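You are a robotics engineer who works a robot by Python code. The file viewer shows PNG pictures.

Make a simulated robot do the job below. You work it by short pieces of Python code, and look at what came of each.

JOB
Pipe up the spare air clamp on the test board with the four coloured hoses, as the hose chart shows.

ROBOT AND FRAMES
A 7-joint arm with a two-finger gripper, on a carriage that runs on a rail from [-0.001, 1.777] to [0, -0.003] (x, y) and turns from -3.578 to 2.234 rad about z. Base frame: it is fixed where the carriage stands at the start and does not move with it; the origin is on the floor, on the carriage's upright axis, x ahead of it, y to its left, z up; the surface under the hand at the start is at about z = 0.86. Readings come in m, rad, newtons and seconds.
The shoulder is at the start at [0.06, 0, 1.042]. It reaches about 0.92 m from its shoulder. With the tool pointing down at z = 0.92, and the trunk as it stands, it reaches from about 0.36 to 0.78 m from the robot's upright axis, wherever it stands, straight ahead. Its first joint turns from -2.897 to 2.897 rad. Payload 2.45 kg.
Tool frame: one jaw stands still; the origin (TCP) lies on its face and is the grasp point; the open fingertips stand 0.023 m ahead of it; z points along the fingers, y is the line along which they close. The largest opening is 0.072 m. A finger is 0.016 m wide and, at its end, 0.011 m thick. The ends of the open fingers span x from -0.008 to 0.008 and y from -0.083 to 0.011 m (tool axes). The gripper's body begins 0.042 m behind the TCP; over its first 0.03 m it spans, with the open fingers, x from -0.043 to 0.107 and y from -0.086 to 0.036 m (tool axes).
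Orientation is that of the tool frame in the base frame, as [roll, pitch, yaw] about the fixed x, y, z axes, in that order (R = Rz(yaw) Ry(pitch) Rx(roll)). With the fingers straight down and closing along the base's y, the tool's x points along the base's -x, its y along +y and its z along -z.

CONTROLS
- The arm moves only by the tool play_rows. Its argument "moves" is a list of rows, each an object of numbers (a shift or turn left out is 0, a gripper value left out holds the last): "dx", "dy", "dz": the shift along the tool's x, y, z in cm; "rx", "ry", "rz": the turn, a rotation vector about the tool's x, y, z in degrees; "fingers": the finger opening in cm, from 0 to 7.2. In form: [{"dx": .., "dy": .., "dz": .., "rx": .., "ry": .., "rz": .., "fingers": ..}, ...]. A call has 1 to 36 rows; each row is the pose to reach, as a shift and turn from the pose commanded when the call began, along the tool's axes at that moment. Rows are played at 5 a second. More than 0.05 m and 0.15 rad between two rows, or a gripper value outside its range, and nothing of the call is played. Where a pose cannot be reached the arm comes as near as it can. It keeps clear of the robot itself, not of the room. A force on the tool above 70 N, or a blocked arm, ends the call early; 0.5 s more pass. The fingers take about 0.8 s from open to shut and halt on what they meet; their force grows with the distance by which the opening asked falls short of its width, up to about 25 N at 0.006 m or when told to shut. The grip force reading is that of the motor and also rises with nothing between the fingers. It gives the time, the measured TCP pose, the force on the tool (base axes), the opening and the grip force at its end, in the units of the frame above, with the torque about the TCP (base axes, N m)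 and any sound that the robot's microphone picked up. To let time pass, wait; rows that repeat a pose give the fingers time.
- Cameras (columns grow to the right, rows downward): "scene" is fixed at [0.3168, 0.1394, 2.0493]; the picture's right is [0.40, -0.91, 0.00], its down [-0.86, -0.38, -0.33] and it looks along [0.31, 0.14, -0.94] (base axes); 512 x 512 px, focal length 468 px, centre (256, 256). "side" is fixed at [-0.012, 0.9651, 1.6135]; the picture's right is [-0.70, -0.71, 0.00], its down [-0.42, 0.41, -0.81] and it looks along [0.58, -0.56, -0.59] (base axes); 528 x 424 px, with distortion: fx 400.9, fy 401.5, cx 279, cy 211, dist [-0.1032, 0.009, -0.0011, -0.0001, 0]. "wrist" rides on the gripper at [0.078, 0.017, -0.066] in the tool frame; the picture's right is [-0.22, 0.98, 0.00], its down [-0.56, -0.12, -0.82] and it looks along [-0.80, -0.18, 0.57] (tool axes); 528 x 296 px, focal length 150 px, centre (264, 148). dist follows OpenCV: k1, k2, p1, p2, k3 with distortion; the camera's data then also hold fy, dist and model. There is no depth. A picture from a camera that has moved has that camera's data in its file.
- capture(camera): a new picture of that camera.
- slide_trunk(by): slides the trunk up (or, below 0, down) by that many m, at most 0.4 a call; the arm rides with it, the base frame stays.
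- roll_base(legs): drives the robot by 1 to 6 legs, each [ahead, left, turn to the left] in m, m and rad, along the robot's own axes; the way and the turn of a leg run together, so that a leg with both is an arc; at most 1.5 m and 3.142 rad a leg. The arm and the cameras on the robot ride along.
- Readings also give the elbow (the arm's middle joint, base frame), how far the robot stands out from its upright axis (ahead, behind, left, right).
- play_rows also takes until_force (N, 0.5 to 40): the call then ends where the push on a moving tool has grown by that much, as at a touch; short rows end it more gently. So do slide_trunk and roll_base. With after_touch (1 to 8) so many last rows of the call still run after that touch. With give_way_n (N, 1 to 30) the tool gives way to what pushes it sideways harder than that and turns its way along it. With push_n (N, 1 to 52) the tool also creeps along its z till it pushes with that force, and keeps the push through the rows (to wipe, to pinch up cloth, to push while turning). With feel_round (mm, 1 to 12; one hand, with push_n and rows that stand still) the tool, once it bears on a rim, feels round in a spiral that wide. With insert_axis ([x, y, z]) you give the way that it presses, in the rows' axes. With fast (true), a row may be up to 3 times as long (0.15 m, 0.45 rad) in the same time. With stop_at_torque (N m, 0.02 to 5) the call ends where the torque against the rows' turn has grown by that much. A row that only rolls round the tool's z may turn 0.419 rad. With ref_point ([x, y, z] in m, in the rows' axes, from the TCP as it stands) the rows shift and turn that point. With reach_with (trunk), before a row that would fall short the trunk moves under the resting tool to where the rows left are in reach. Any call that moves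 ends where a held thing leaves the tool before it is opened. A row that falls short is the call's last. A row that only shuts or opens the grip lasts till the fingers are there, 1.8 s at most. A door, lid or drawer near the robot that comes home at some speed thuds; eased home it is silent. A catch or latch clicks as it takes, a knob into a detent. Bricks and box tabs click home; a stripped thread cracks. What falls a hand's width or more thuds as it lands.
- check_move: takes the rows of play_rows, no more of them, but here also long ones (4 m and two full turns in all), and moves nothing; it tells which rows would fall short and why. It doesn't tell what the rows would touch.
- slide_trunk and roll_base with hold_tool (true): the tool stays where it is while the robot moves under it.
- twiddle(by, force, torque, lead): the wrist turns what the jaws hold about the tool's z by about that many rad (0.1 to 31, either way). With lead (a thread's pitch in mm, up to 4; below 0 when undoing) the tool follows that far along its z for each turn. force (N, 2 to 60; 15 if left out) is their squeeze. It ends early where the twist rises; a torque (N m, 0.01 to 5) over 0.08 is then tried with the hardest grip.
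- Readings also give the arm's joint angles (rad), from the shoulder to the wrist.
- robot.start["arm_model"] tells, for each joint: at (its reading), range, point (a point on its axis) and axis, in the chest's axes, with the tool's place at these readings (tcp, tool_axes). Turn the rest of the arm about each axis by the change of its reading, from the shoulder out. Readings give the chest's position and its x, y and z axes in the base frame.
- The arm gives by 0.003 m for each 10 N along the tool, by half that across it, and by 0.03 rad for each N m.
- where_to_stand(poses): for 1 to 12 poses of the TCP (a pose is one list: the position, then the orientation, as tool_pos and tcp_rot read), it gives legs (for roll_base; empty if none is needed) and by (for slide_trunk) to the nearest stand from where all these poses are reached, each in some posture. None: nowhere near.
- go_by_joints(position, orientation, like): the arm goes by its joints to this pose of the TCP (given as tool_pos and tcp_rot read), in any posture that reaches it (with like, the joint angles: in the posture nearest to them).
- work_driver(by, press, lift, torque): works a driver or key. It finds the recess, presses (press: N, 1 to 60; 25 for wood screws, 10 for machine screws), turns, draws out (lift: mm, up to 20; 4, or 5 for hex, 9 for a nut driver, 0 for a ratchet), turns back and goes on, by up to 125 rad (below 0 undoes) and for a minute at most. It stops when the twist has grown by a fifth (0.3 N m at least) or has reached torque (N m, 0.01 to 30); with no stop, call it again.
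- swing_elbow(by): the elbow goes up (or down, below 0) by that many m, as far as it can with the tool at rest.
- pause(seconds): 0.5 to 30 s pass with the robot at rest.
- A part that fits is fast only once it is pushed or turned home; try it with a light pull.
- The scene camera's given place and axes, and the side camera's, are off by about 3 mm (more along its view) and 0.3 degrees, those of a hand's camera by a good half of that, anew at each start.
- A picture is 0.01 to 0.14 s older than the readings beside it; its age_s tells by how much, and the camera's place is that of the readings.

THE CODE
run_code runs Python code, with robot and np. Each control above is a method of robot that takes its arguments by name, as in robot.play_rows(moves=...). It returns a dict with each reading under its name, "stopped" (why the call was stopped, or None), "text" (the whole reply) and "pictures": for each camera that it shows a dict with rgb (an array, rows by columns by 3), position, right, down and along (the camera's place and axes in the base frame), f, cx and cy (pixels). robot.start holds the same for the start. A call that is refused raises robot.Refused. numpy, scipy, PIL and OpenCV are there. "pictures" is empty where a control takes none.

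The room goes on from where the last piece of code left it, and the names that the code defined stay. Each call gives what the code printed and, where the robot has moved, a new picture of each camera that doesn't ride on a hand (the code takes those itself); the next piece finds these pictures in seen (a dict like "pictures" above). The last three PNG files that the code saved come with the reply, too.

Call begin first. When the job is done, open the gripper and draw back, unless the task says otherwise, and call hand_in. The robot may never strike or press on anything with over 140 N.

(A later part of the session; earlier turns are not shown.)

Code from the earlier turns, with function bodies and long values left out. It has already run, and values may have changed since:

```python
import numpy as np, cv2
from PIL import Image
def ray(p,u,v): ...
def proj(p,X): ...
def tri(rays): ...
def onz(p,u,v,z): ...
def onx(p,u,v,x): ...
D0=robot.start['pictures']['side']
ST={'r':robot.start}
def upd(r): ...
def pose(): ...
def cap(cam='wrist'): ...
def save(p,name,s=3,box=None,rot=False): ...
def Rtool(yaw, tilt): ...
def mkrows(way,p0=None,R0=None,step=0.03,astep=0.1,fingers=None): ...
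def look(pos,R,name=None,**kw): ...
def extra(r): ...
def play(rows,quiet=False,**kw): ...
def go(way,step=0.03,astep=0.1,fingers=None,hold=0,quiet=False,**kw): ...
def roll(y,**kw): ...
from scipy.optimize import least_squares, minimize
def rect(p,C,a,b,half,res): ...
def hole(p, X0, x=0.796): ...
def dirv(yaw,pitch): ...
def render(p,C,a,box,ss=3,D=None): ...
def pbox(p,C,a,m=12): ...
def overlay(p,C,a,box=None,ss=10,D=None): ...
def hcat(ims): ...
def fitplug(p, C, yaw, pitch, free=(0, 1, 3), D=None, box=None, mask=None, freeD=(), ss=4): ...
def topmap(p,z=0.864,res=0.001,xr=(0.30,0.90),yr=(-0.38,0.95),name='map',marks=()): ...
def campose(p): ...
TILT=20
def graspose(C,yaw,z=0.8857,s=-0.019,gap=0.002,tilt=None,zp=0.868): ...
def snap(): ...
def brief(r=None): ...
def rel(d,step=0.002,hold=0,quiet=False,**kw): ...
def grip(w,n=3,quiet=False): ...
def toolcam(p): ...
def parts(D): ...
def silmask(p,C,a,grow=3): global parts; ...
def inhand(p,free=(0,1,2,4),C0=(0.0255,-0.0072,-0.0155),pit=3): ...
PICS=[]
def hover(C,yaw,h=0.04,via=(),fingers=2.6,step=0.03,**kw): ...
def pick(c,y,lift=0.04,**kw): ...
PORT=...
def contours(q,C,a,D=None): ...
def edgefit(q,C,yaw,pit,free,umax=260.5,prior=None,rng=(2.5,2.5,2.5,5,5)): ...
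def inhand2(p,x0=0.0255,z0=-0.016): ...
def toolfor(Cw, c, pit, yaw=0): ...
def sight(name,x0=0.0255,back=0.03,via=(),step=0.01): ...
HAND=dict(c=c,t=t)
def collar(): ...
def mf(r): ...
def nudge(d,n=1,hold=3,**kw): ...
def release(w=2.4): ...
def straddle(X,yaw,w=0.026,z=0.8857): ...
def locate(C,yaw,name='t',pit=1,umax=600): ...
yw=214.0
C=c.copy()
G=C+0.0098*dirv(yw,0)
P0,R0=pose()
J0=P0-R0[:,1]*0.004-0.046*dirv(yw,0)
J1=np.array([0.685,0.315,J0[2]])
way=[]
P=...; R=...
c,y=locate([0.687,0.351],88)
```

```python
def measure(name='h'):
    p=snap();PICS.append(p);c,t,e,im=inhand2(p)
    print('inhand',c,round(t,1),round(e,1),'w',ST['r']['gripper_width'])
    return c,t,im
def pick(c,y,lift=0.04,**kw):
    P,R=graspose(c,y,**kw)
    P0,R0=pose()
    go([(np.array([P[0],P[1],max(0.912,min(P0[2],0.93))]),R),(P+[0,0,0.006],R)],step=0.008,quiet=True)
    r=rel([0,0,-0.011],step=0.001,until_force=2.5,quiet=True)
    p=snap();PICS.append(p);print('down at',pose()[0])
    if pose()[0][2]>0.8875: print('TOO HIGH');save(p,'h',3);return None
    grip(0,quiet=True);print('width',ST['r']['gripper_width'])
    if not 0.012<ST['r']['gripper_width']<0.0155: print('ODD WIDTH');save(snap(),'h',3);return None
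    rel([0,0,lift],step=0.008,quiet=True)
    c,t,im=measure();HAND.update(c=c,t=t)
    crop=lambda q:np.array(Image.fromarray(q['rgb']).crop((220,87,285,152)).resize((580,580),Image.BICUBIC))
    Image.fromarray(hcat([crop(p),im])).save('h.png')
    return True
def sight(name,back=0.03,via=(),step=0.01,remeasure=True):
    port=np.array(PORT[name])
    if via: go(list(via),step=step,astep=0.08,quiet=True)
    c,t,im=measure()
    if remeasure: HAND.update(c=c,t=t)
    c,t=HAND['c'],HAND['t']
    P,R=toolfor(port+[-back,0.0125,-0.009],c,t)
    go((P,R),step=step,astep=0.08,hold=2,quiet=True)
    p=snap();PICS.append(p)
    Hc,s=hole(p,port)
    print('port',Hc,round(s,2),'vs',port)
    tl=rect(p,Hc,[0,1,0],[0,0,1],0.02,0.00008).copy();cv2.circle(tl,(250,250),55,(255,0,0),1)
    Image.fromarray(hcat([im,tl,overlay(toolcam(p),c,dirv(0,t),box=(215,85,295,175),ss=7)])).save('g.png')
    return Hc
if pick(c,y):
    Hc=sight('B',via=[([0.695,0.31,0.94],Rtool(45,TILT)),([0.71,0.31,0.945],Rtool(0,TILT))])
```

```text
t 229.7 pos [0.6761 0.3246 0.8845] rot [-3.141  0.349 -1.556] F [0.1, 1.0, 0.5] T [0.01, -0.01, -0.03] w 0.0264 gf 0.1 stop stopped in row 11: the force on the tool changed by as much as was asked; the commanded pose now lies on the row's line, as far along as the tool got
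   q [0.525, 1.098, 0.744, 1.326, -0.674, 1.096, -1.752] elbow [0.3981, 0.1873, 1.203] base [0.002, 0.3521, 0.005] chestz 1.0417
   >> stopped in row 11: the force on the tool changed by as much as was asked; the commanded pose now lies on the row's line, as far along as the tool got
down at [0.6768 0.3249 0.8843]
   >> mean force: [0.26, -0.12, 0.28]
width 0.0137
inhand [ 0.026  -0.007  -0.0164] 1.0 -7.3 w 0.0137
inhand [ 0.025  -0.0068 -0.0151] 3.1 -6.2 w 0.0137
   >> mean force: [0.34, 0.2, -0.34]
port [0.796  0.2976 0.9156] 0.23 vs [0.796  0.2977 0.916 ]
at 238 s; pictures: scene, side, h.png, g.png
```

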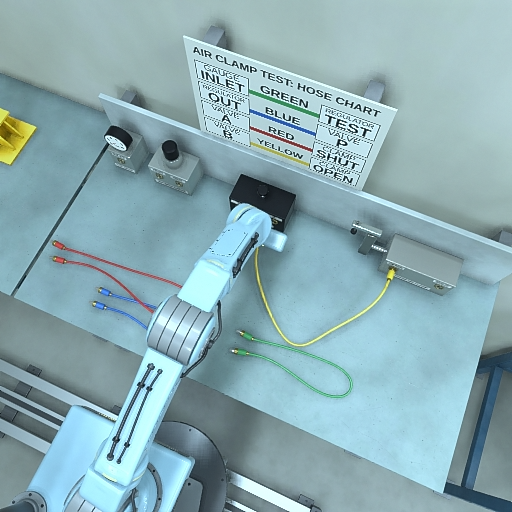

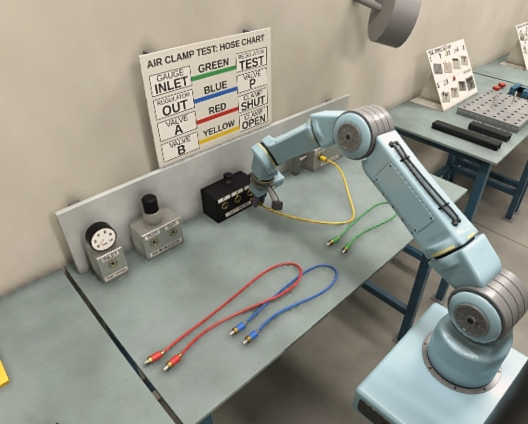

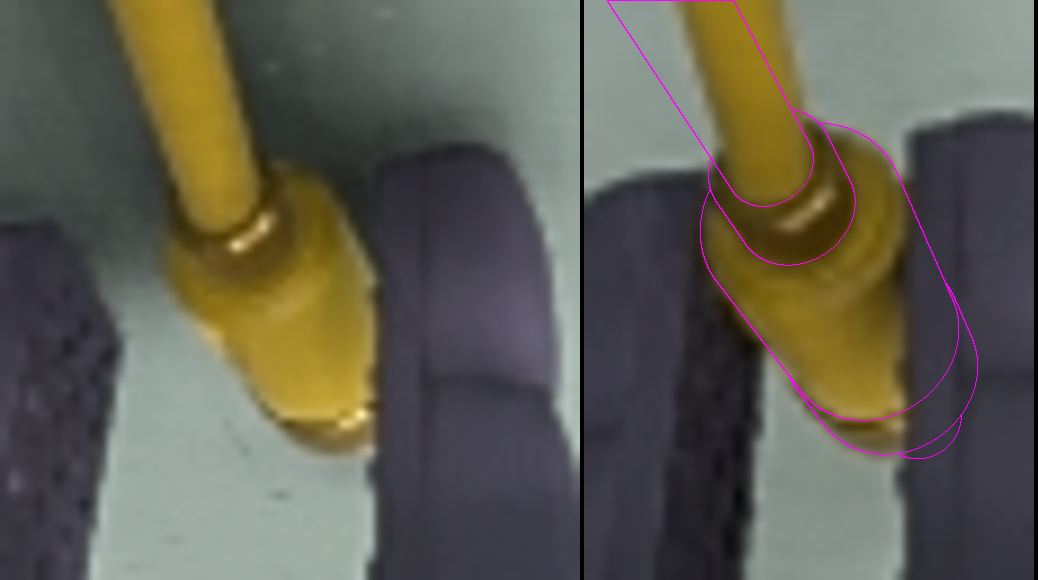

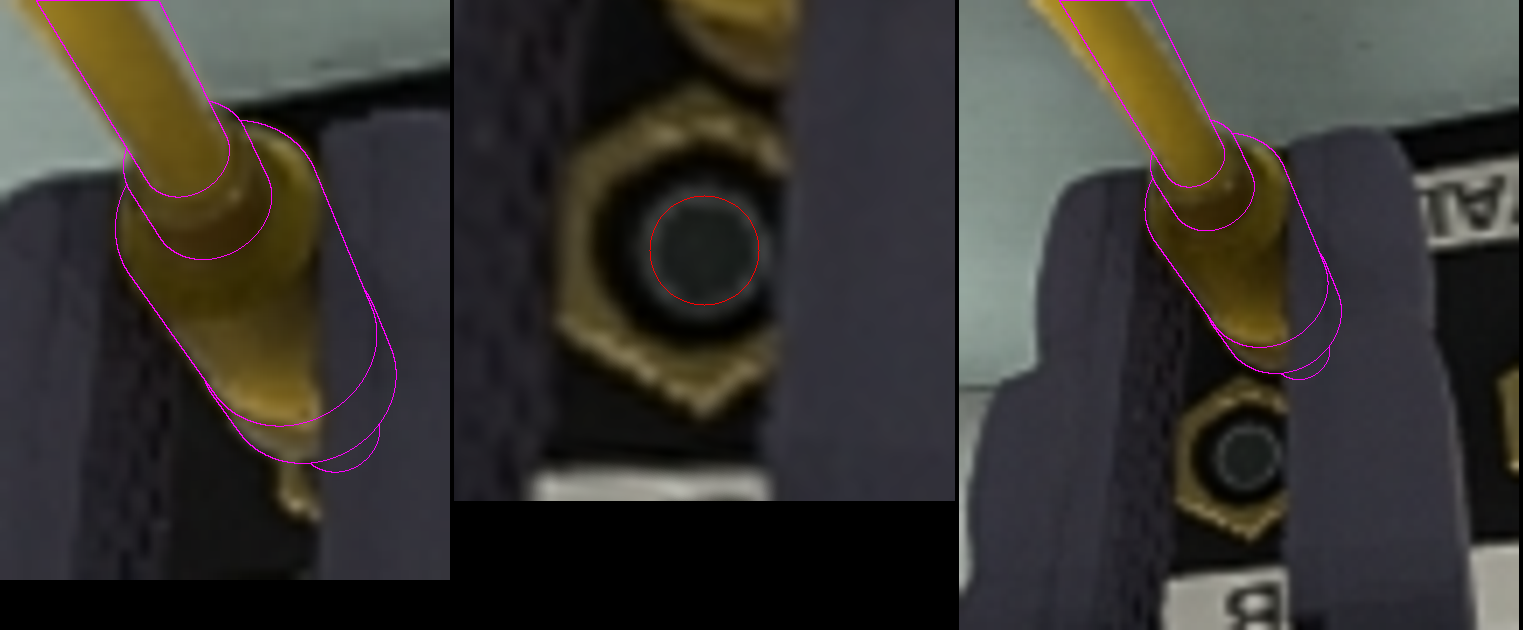

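```python
def approach(Hc,dz=-0.0004,dy=-0.0002):
    P,R=toolfor(Hc+[-0.021,dy,dz],HAND['c'],HAND['t'])
    go((P,R),step=0.004,hold=2,quiet=True)
    snap();print('pre collar',collar(),'port',Hc)
    P,R=pose();rows=mkrows([(P+[0.022,0,0],R)],step=0.001)
    r=upd(robot.play_rows(moves=rows,until_force=4));snap()
    print('touch collar',collar(),'F',r['force'],r['stopped'] and r['stopped'][:20],[l for l in r['text'].split('\n') if 'heard' in l])
    return collar()[0]>0.786
def seat(fmax=22):
    snapd=False
    for i in range(18):
        r=nudge([0.0015 if not snapd else 0.001,0,0])
        if 'snap' in r['text']: snapd=True
        F=mf(r)
        if -F[0]>(16 if snapd else fmax) or max(abs(F[1]),abs(F[2]))>9: break
    return snapd
def pulltest():
    r=nudge([-0.004,0,0],n=3)
    x0=collar()[0]
    for i in range(8):
        r=nudge([-0.001,0,0])
        if mf(r)[0]>4: break
    ok=mf(r)[0]>4 and collar()[0]>x0-0.0025
    nudge([mf(r)[0]*0.00038,0,0]);print('HOLDS' if ok else 'LOOSE');return ok
HAND.update(c=np.array([0.0255,-0.007,-0.0157]),t=2.0)
if approach(Hc):
    if seat(): print('snapped');pulltest()
save(snap(),'a1',6,box=(190,70,330,190))
```

```text
>> mean force: [0.33, 0.08, -0.98]
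pre collar [0.7743 0.2971 0.9132] port [0.796  0.2976 0.9156]
touch collar [0.786  0.2972 0.9148] F [0.5, -1.0, 0.3] stopped in row 13: t []
at 243 s; pictures: scene, side, a1.png
```

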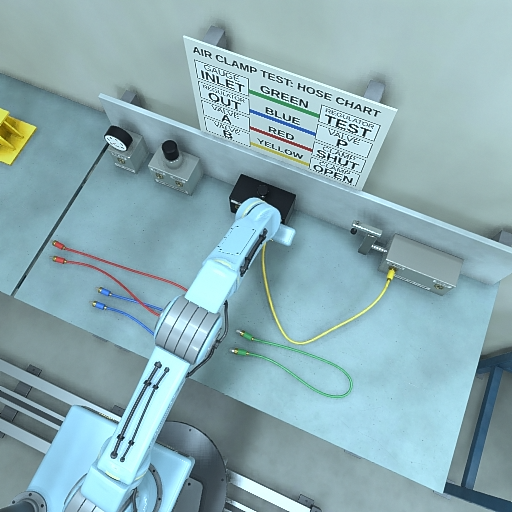

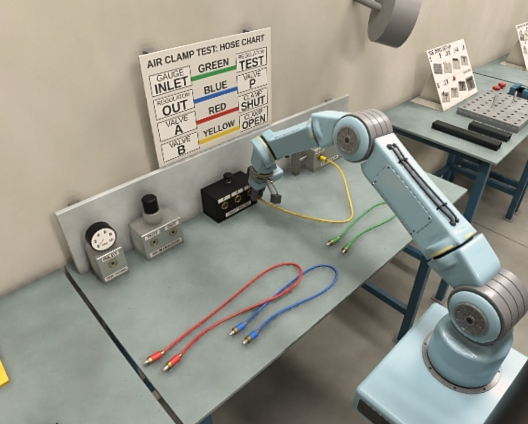

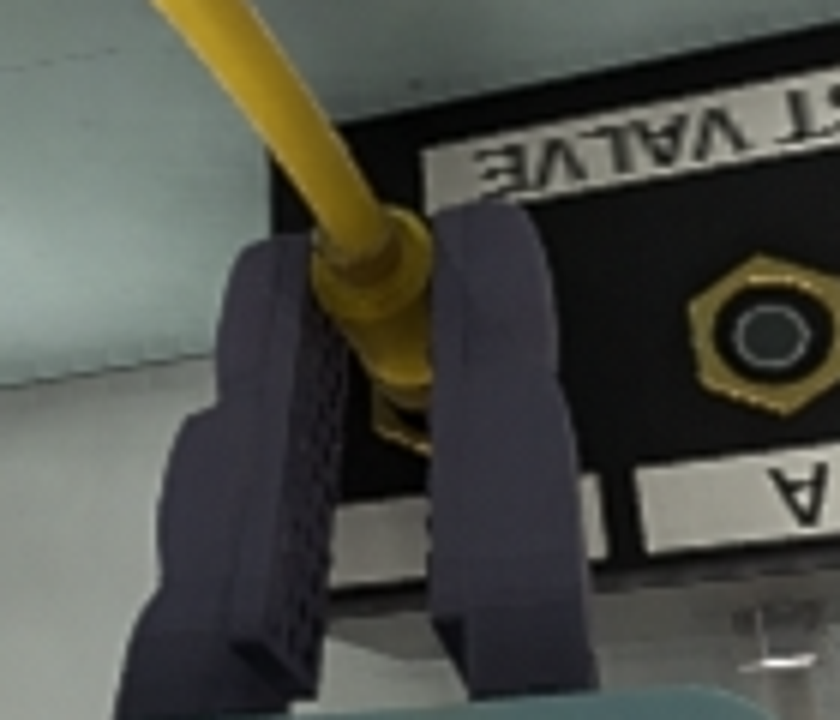

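```python
p=snap();HA,s=hole(p,np.array(PORT['A'])+[0.0015,0,0]);print(HA,s,'-> B',HA-[0,0.05,0],'collar',collar())
for i in range(3): r=nudge([0.001,0,0])
```

```text
[0.7975 0.3481 0.9144] 0.08380213710800989 -> B [0.7975 0.2981 0.9144] collar [0.786  0.2972 0.9148]
collar [0.7861 0.2972 0.9147] F [-3.17 -0.75  1.95] T [-0.01, -0.04, -0.06] w 0.0137 []
collar [0.7865 0.2971 0.9155] F [-4.39 -1.61  1.97] T [-0.03, 0.01, -0.07] w 0.0137 []
collar [0.7869 0.2971 0.9155] F [-5.07 -1.31  2.14] T [-0.04, 0.0, -0.01] w 0.0137 []
at 246 s; pictures: scene, side
```

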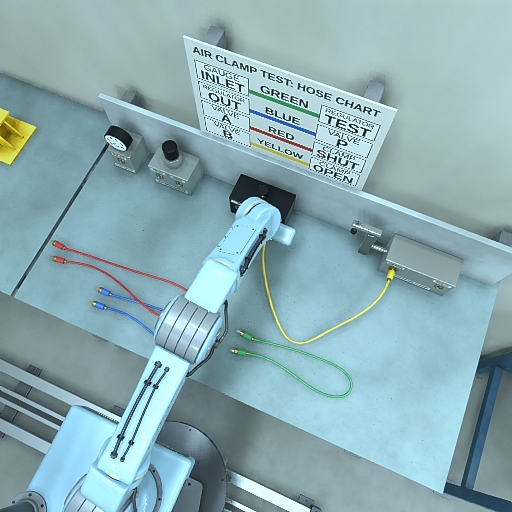

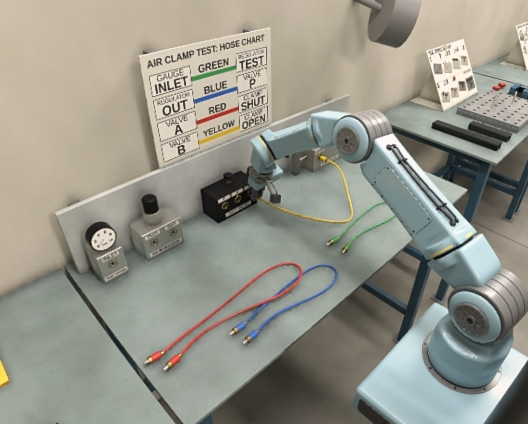

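```python
def seat(fmax=22,F=None):
    snapd=False;F=np.zeros(3) if F is None else F
    for i in range(20):
        lat=np.array([0,F[1],F[2]]);lat=np.sign(lat)*np.clip(np.abs(lat)-0.6,0,3)*0.0003
        r=nudge(np.array([0.0014 if not snapd else 0.001,0,0])+lat)
        if 'snap' in r['text']: snapd=True
        F=mf(r)
        if -F[0]>(16 if snapd else fmax) or max(abs(F[1]),abs(F[2]))>9: break
        if -F[0]>10 and collar()[0]<0.788: print('on the rim');break
    return snapd
r=nudge([0,-0.0006,0.001])
if seat(F=mf(r)): print('snapped');pulltest()
save(snap(),'a1',6,box=(190,70,330,190))
```

```text
collar [0.7879 0.2976 0.9147] F [-5.51 -0.12  0.66] T [-0.02, 0.05, -0.04] w 0.0137 []
collar [0.7894 0.2975 0.9149] F [-3.65 -0.75  1.01] T [-0.03, 0.01, -0.01] w 0.0137 []
collar [0.7897 0.2974 0.915 ] F [-5.36  0.03  1.14] T [-0.03, 0.02, -0.06] w 0.0137 []
collar [0.7897 0.2969 0.915 ] F [-7.83 -0.52  1.45] T [-0.03, 0.05, -0.05] w 0.0137 []
collar [0.7909 0.2974 0.9156] F [-10.99   0.28  -0.29] T [-0.01, 0.22, -0.05] w 0.0137 []
collar [0.7912 0.2974 0.9155] F [-12.57   0.43   1.2 ] T [-0.01, 0.12, -0.02] w 0.0137 []
collar [0.7921 0.2973 0.9162] F [-14.55  -0.48  -0.79] T [0.02, 0.25, -0.08] w 0.0137 []
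collar [0.7947 0.2976 0.9151] F [-12.09   0.45   0.38] T [0.01, 0.17, 0.0] w 0.0137 ['heard: snap']
collar [0.7949 0.2973 0.9148] F [-12.31   0.55  -0.62] T [0.01, 0.22, -0.04] w 0.0137 []
collar [0.796  0.2972 0.9159] F [-13.64   0.25  -0.96] T [0.01, 0.24, -0.06] w 0.0137 []
collar [0.796  0.2972 0.9159] F [-16.51  -0.2   -0.77] T [-0.03, 0.21, -0.05] w 0.0137 []
snapped
collar [0.7963 0.2971 0.9153] F [-3.03 -0.9  -1.14] T [-0.06, 0.12, -0.07] w 0.0137 []
collar [0.7963 0.297  0.9151] F [-0.27 -0.75 -2.24] T [0.01, 0.1, -0.04] w 0.0137 []
collar [0.7963 0.297  0.9151] F [-0.06 -0.31 -2.51] T [-0.01, 0.12, -0.02] w 0.0137 []
collar [0.7971 0.2975 0.9153] F [ 3.51 -1.12 -2.78] T [0.03, 0.08, 0.0] w 0.0137 []
collar [0.7964 0.2971 0.9149] F [ 6.26 -0.63 -3.37] T [0.02, 0.07, 0.01] w 0.0137 []
collar [0.7969 0.2969 0.9152] F [-0.12 -0.14 -2.57] T [-0.02, 0.06, -0.01] w 0.0137 []
HOLDS
at 261 s; pictures: scene, side, a1.png
```

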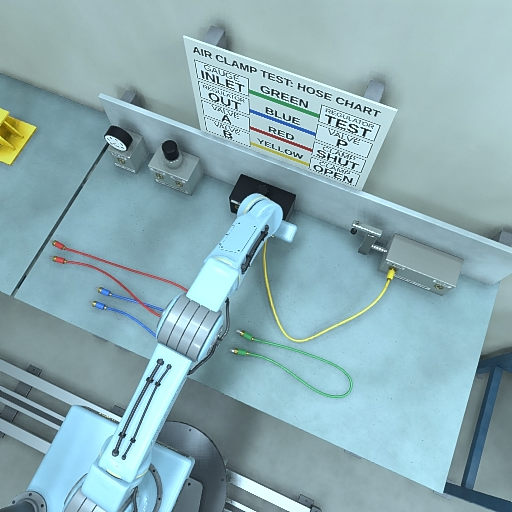

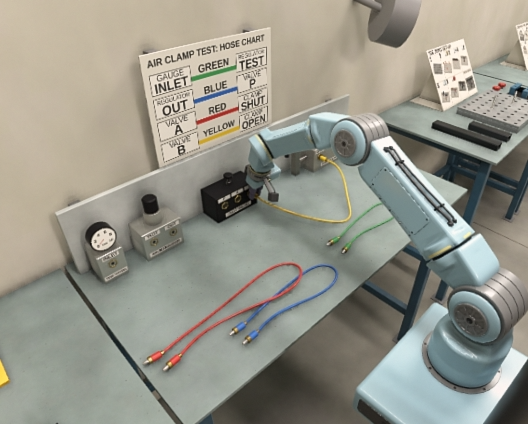

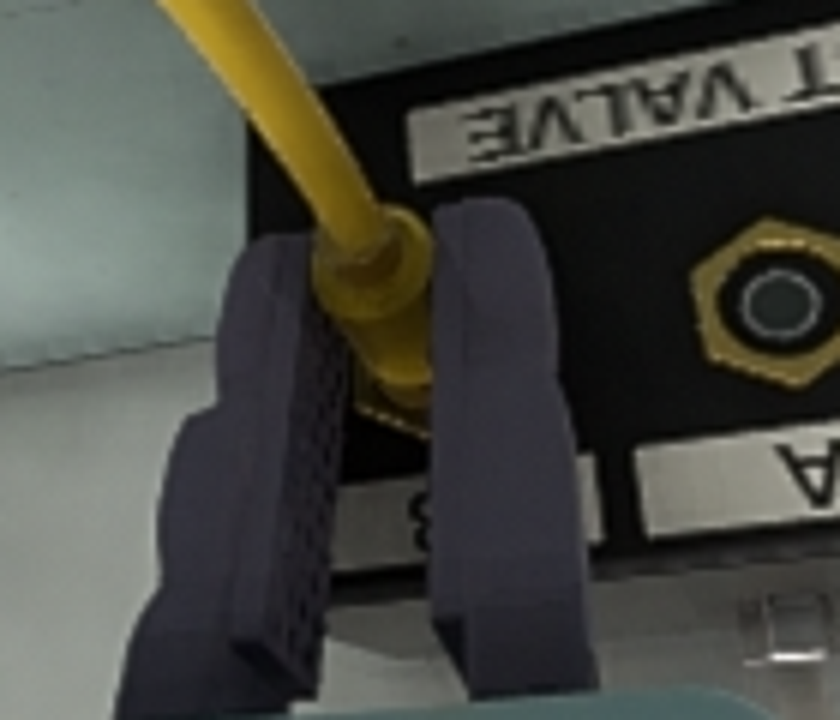

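```python
release()
go(([0.66,0.33,1.02],Rtool(20,TILT)),quiet=True)
topmap(cap('scene'))
roll(0.6)
```

```text
>> mean force: [0.25, 0.37, -0.59]
t 266.0 pos [0.7265 0.3086 0.9757] rot [ 3.136  0.309 -3.14 ] F [0.2, 0.2, 0.1] T [0.03, 0.0, 0.0] w 0.0235 gf 0.0 stop None
   q [0.147, 0.817, 0.133, 1.339, -0.319, 0.796, -0.201] elbow [0.3789, 0.3064, 1.2948] base [0.002, 0.3521, 0.005] chestz 1.043
t 269.4 pos [0.6611 0.575  1.0188] rot [-3.141  0.35  -2.794] F [0.2, 0.5, 0.4] T [-0.04, 0.01, 0.01] w 0.0235 gf 0.0 stop None
   q [0.302, 0.628, 0.337, 1.609, -0.29, 0.707, -0.508] elbow [0.3189, 0.5314, 1.3504] base [-0.0032, 0.5969, 0.0] chestz 1.0427
at 269 s; pictures: scene, side, map.png
```

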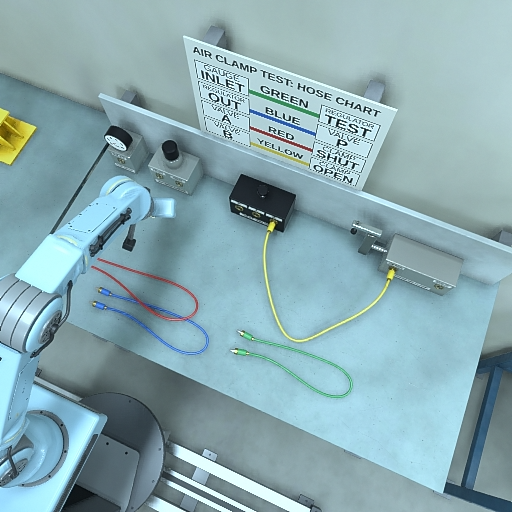

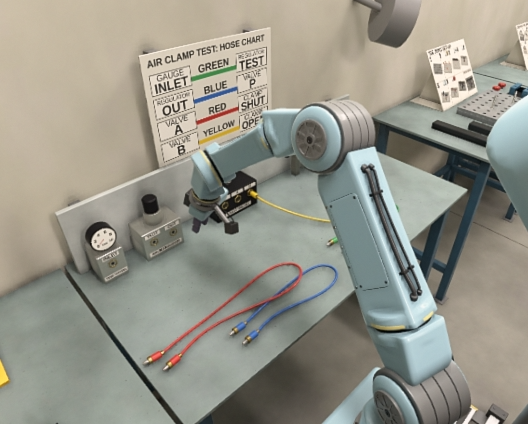

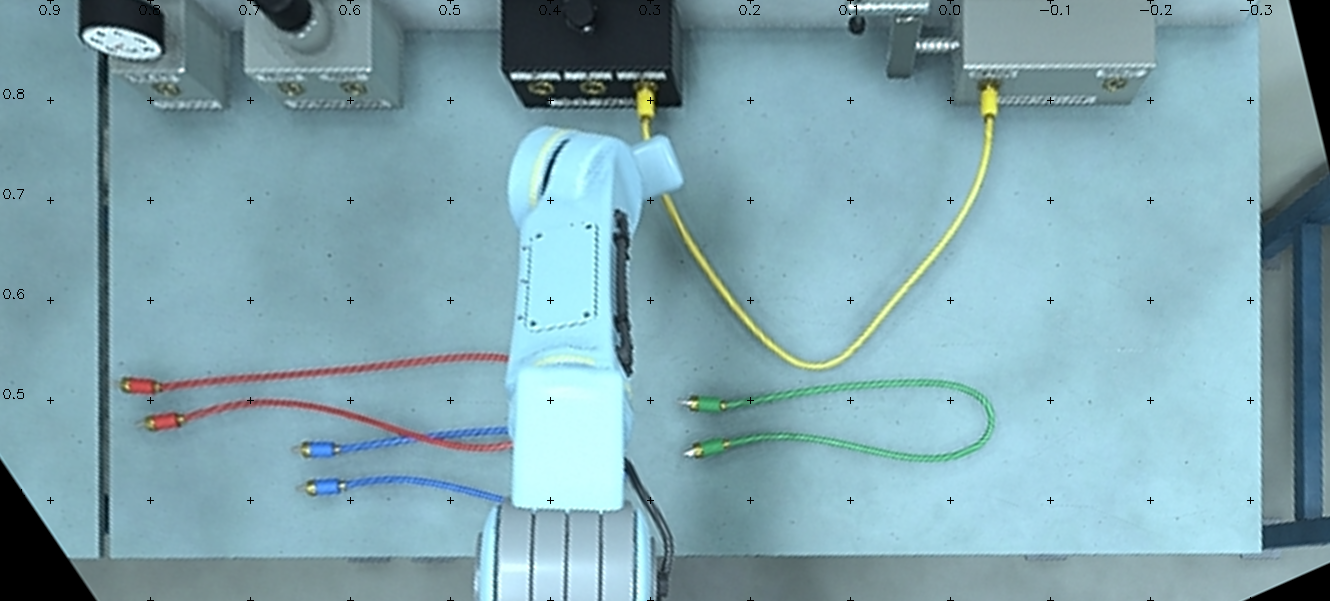

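```python
hover([0.518,0.826],88,h=0.045,via=[([0.56,0.75,0.98],Rtool(70,TILT))])
c,y=locate([0.518,0.826],88)
```

```text
t 272.1 pos [0.5073 0.8027 0.9316] rot [ 3.139  0.35  -1.606] F [0.4, 0.0, 0.5] T [-0.01, -0.01, 0.01] w 0.0255 gf 0.1 stop None
   q [0.208, 0.728, 0.723, 1.972, -0.438, 0.532, -1.065] elbow [0.3486, 0.5603, 1.3286] base [-0.0027, 0.5937, 0.003] chestz 1.0427
plug [0.5212 0.8259 0.8685] 85.7 -11.59
at 272 s; pictures: scene, side, t.png
```

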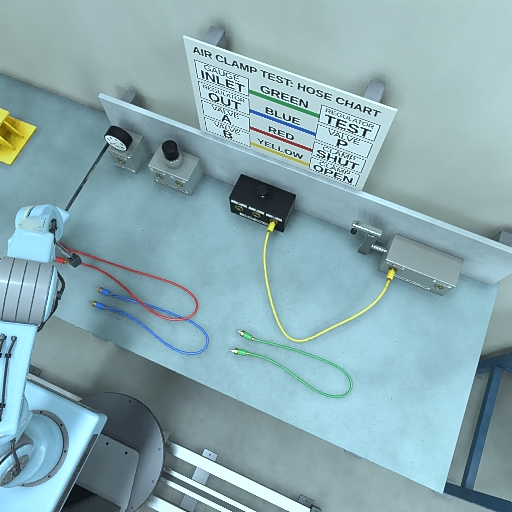

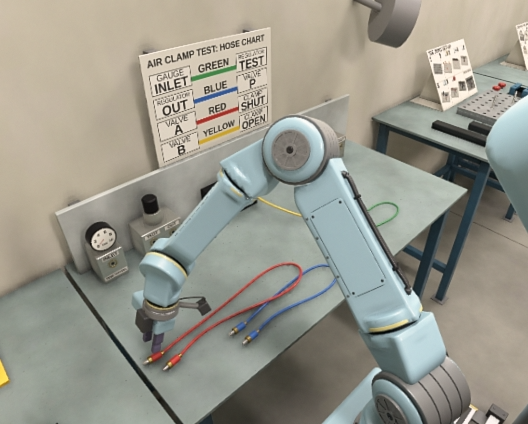

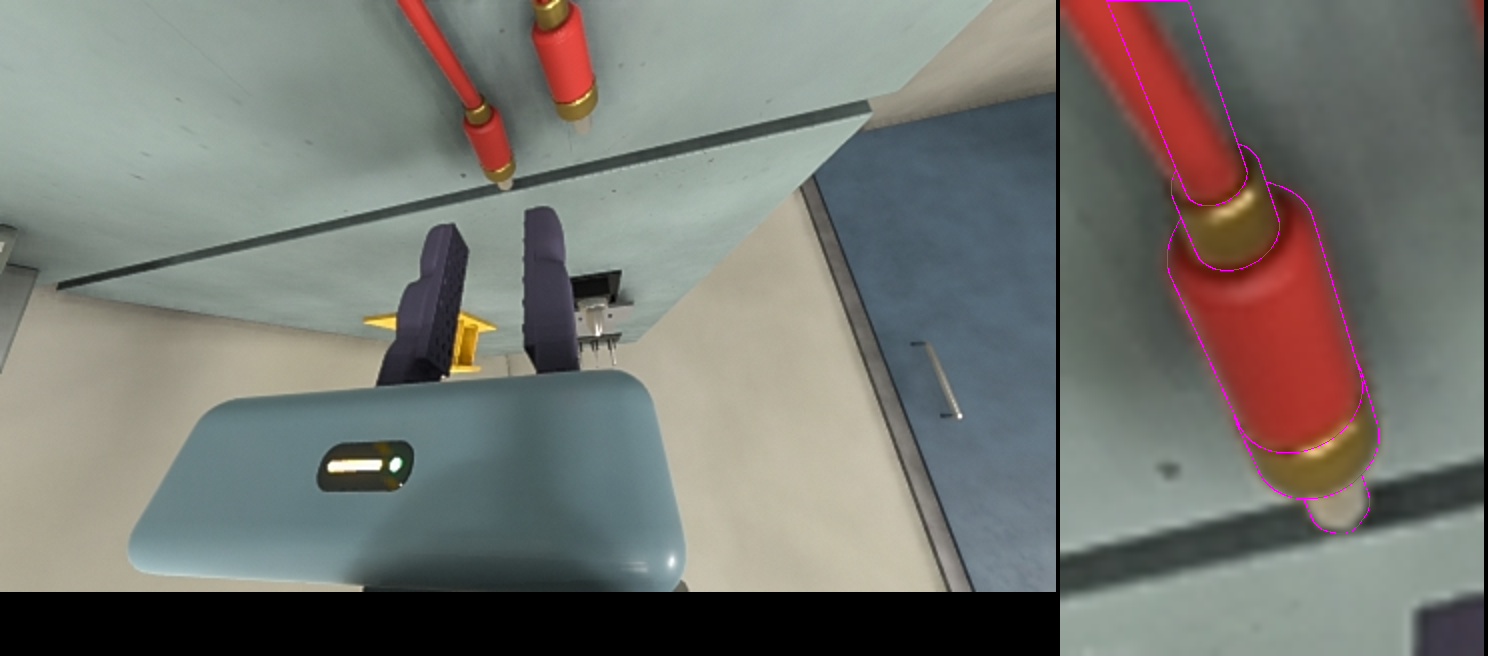

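```python
if pick(c,y):
    way=[([0.63,0.775,0.96],Rtool(70,TILT)),([0.70,0.70,1.07],Rtool(50,TILT)),([0.73,0.58,1.17],Rtool(30,TILT))]
    print(robot.check_move(moves=mkrows(way,step=0.013,astep=0.07))['text'])
    go(way,step=0.013,astep=0.07)
```

```text
t 276.3 pos [0.5118 0.7992 0.8859] rot [ 3.14   0.35  -1.641] F [-0.8, 0.0, 0.2] T [-0.02, 0.02, 0.01] w 0.0255 gf 0.1 stop stopped in row 11: the force on the tool changed by as much as was asked; the commanded pose now lies on the row's line, as far along as the tool got
   q [0.159, 0.805, 0.637, 1.983, -0.447, 0.408, -0.998] elbow [0.3706, 0.5692, 1.3017] base [-0.0027, 0.5937, 0.003] chestz 1.0427
   >> stopped in row 11: the force on the tool changed by as much as was asked; the commanded pose now lies on the row's line, as far along as the tool got
down at [0.5106 0.7991 0.8853]
   >> mean force: [0.0, -0.05, 0.38]
width 0.0135
inhand [ 0.026  -0.0067 -0.0157] 0.2 -7.2 w 0.0135
every row is in reach
t 286.2 pos [0.7279 0.5784 1.1713] rot [-3.139  0.349 -2.619] F [0.7, 0.0, -0.5] T [0.03, 0.02, 0.03] w 0.0135 gf 25.0 stop None
   q [0.251, 0.717, 0.38, 0.956, -0.489, 1.414, -0.901] elbow [0.3495, 0.5378, 1.327] base [-0.0027, 0.5937, 0.003] chestz 1.0427
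at 286 s; pictures: scene, side, h.png
```

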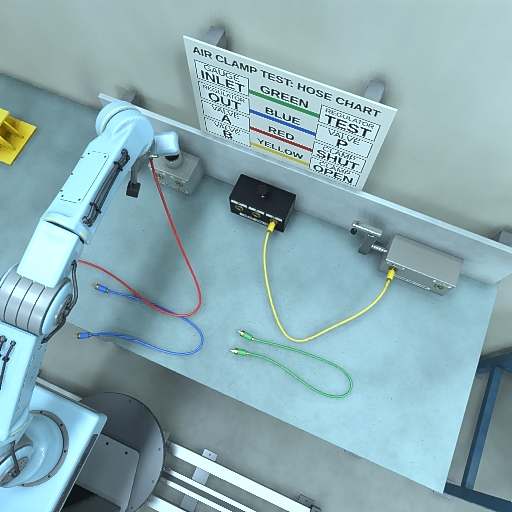

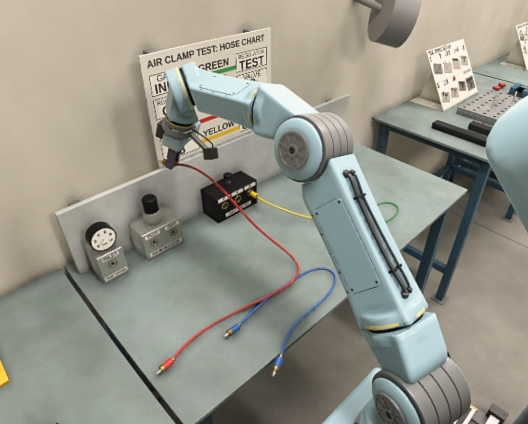

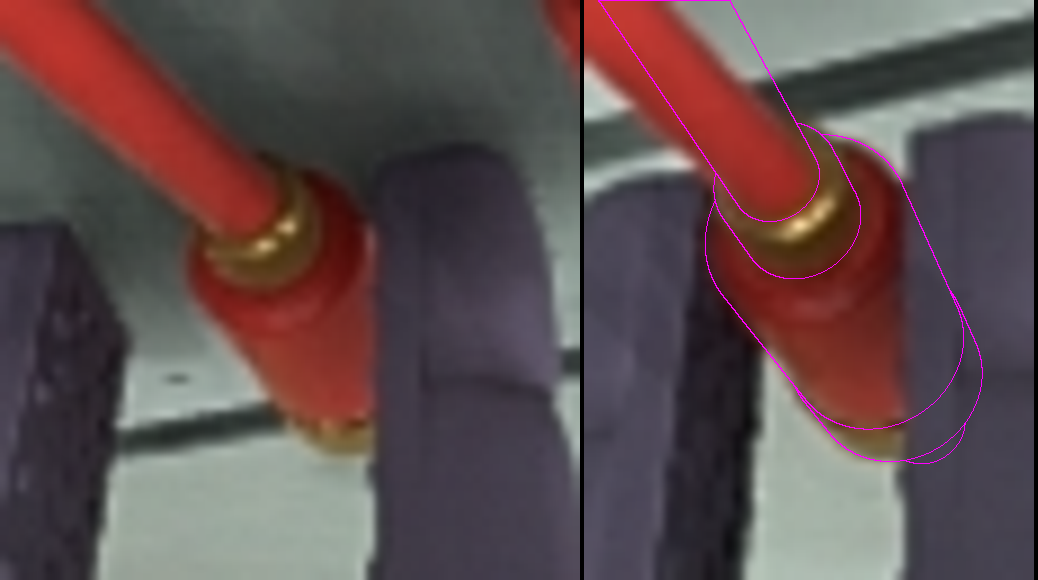

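```python
a=cap('side');s=cap('scene')
r=upd(robot.pause(seconds=0.5));brief();extra(r)
b=cap('side')
cr=lambda q:np.array(Image.fromarray(q['rgb']).crop((200,250,360,420)).resize((640,680),Image.BICUBIC))
Image.fromarray(hcat([cr(seen['side']),cr(b)])).save('s.png')
topmap(cap('scene'),xr=(0.25,0.9))
```

```text
t 290.4 pos [0.7278 0.5787 1.1713] rot [-3.139  0.349 -2.619] F [-0.7, 0.7, -1.4] T [0.01, 0.0, 0.0] w 0.0135 gf 25.0 stop None
   q [0.251, 0.717, 0.382, 0.956, -0.489, 1.412, -0.901] elbow [0.3495, 0.5378, 1.327] base [-0.0027, 0.5937, 0.003] chestz 1.0427
   >> mean force: [0.1, 0.17, -0.39]
at 291 s; pictures: scene, side, s.png, map.png
```

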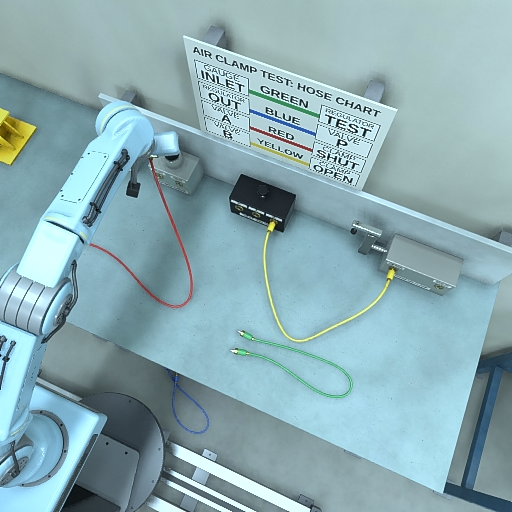

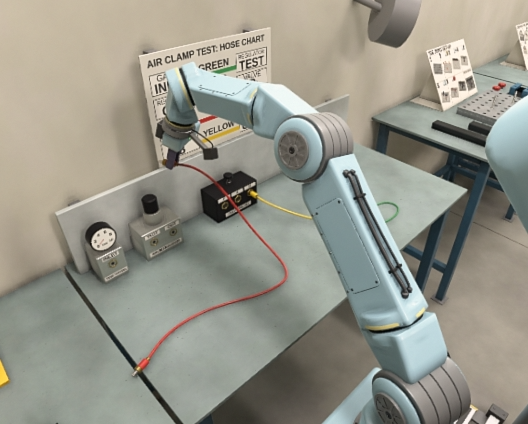

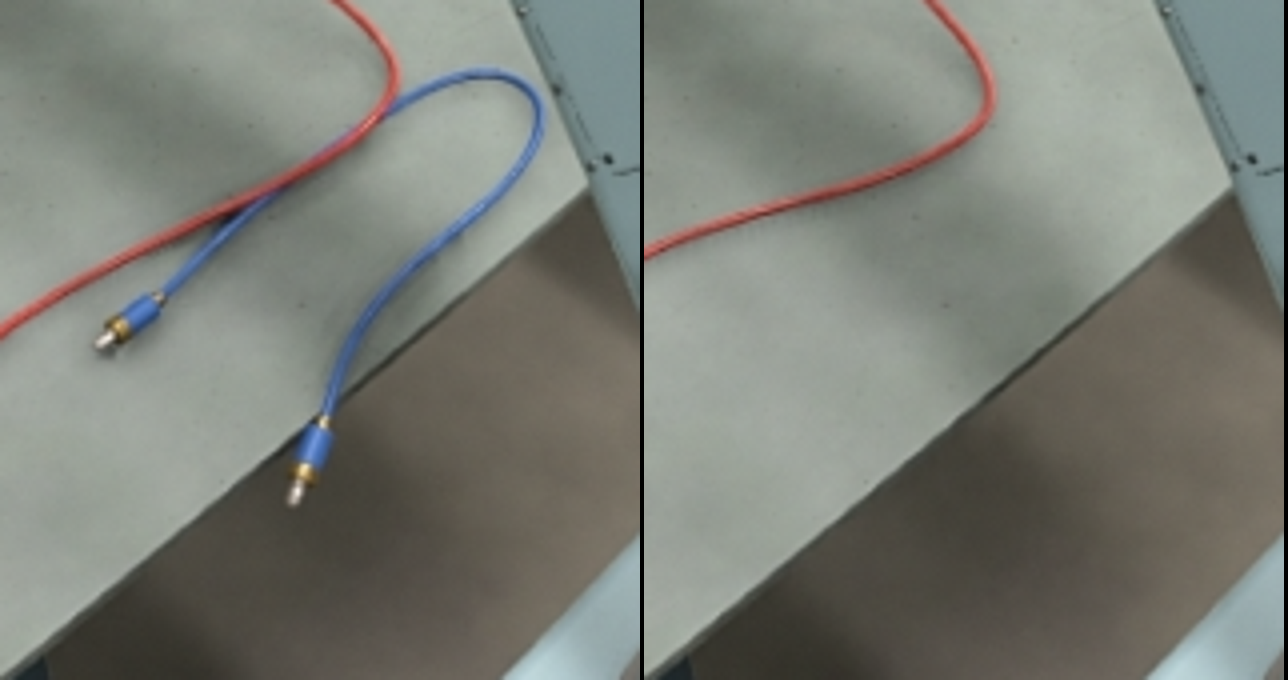

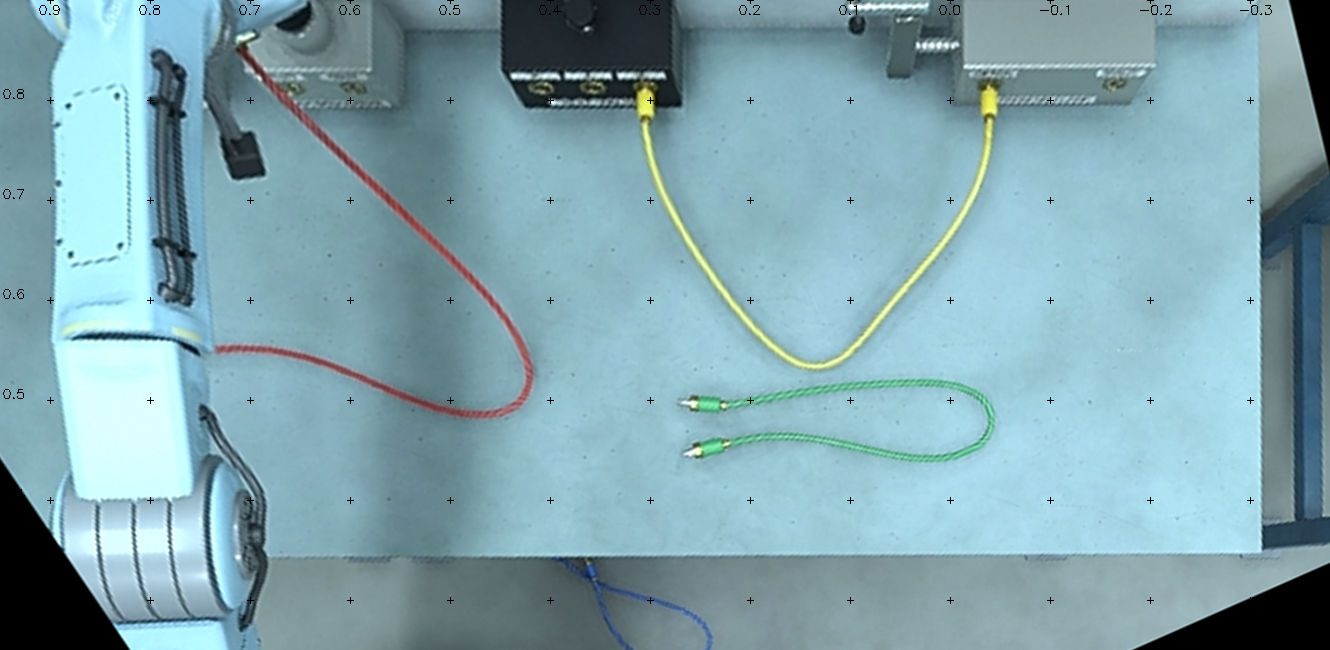

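```python
s=cap('scene');save(s,'s',7,box=(90,340,260,512))
for uv in [(167,368),(176,376),(174,400),(180,422),(197,432),(208,420),(195,400),(165,445),(140,393),(163,470)]:
    print(uv,onz(s,*uv,0.005))
print(ST['r']['stands out'])
```

```text
(167, 368) [0.3627 0.5751 0.005 ]
(176, 376) [0.3486 0.5247 0.005 ]
(174, 400) [0.2583 0.4879 0.005 ]
(180, 422) [0.1911 0.4257 0.005 ]
(197, 432) [0.1847 0.3447 0.005 ]
(208, 420) [0.2446 0.3237 0.005 ]
(195, 400) [0.2937 0.4077 0.005 ]
(165, 445) [0.0881 0.4415 0.005 ]
(140, 393) [0.2257 0.6313 0.005 ]
(163, 470) [0.0027 0.406  0.005 ]
[0.772, 0.228, 1.391, 0.809]
at 294 s; pictures: s.png
```

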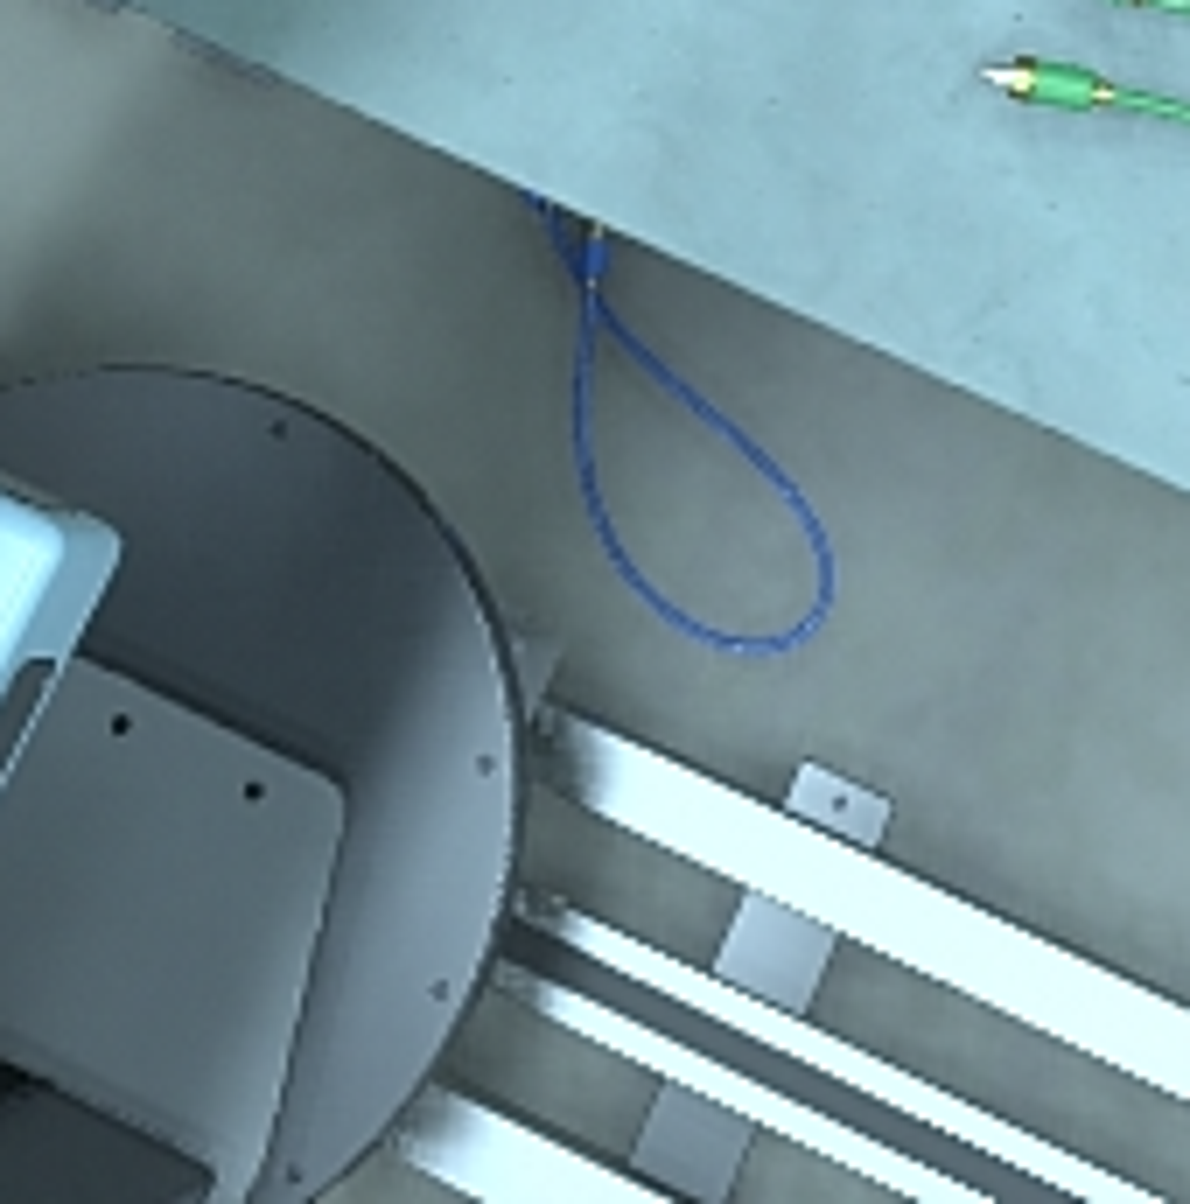

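```python
E=np.array([(140,365),(280,390),(400,475),(480,600),(522,760),(505,930),(430,1090),(320,1195),(20,380)])/7+[90,340]
for h in (0.0,0.05,0.1,0.15,0.2,0.25):
    P=np.array([onz(s,u,v,h)[:2] for u,v in E])
    r=least_squares(lambda x:np.hypot(*(P-x[:2]).T)-x[2],[0,0.6,0.2]);print(h,r.x)
# rail edges
for uv in [(560,705),(1180,1010),(430,1085),(680,1200),(805,762),(890,803)]:
    print([onz(s,90+uv[0]/7,340+uv[1]/7,h)[:2] for h in (0,0.06)])
save(D0,'s',6,box=(380,320,528,424))
save(cap('side'),'s2',3)
```

```text
0.0 [-0.0513  0.6525  0.249 ]
0.05 [-0.0423  0.64    0.2429]
0.1 [-0.0334  0.6274  0.2369]
0.15 [-0.0244  0.6149  0.2308]
0.2 [-0.0154  0.6024  0.2247]
0.25 [-0.0064  0.5899  0.2186]
[array([0.1102, 0.4311]), array([0.1162, 0.4226])]
[array([0.1088, 0.0365]), array([0.1149, 0.0395])]
[array([-0.0961,  0.4066]), array([-0.084 ,  0.3987])]
[array([-0.0908,  0.2523]), array([-0.0789,  0.249 ])]
[array([0.1401, 0.2873]), array([0.1453, 0.2829])]
[array([0.1402, 0.2329]), array([0.1453, 0.2301])]
at 295 s; pictures: s.png, s2.png
```

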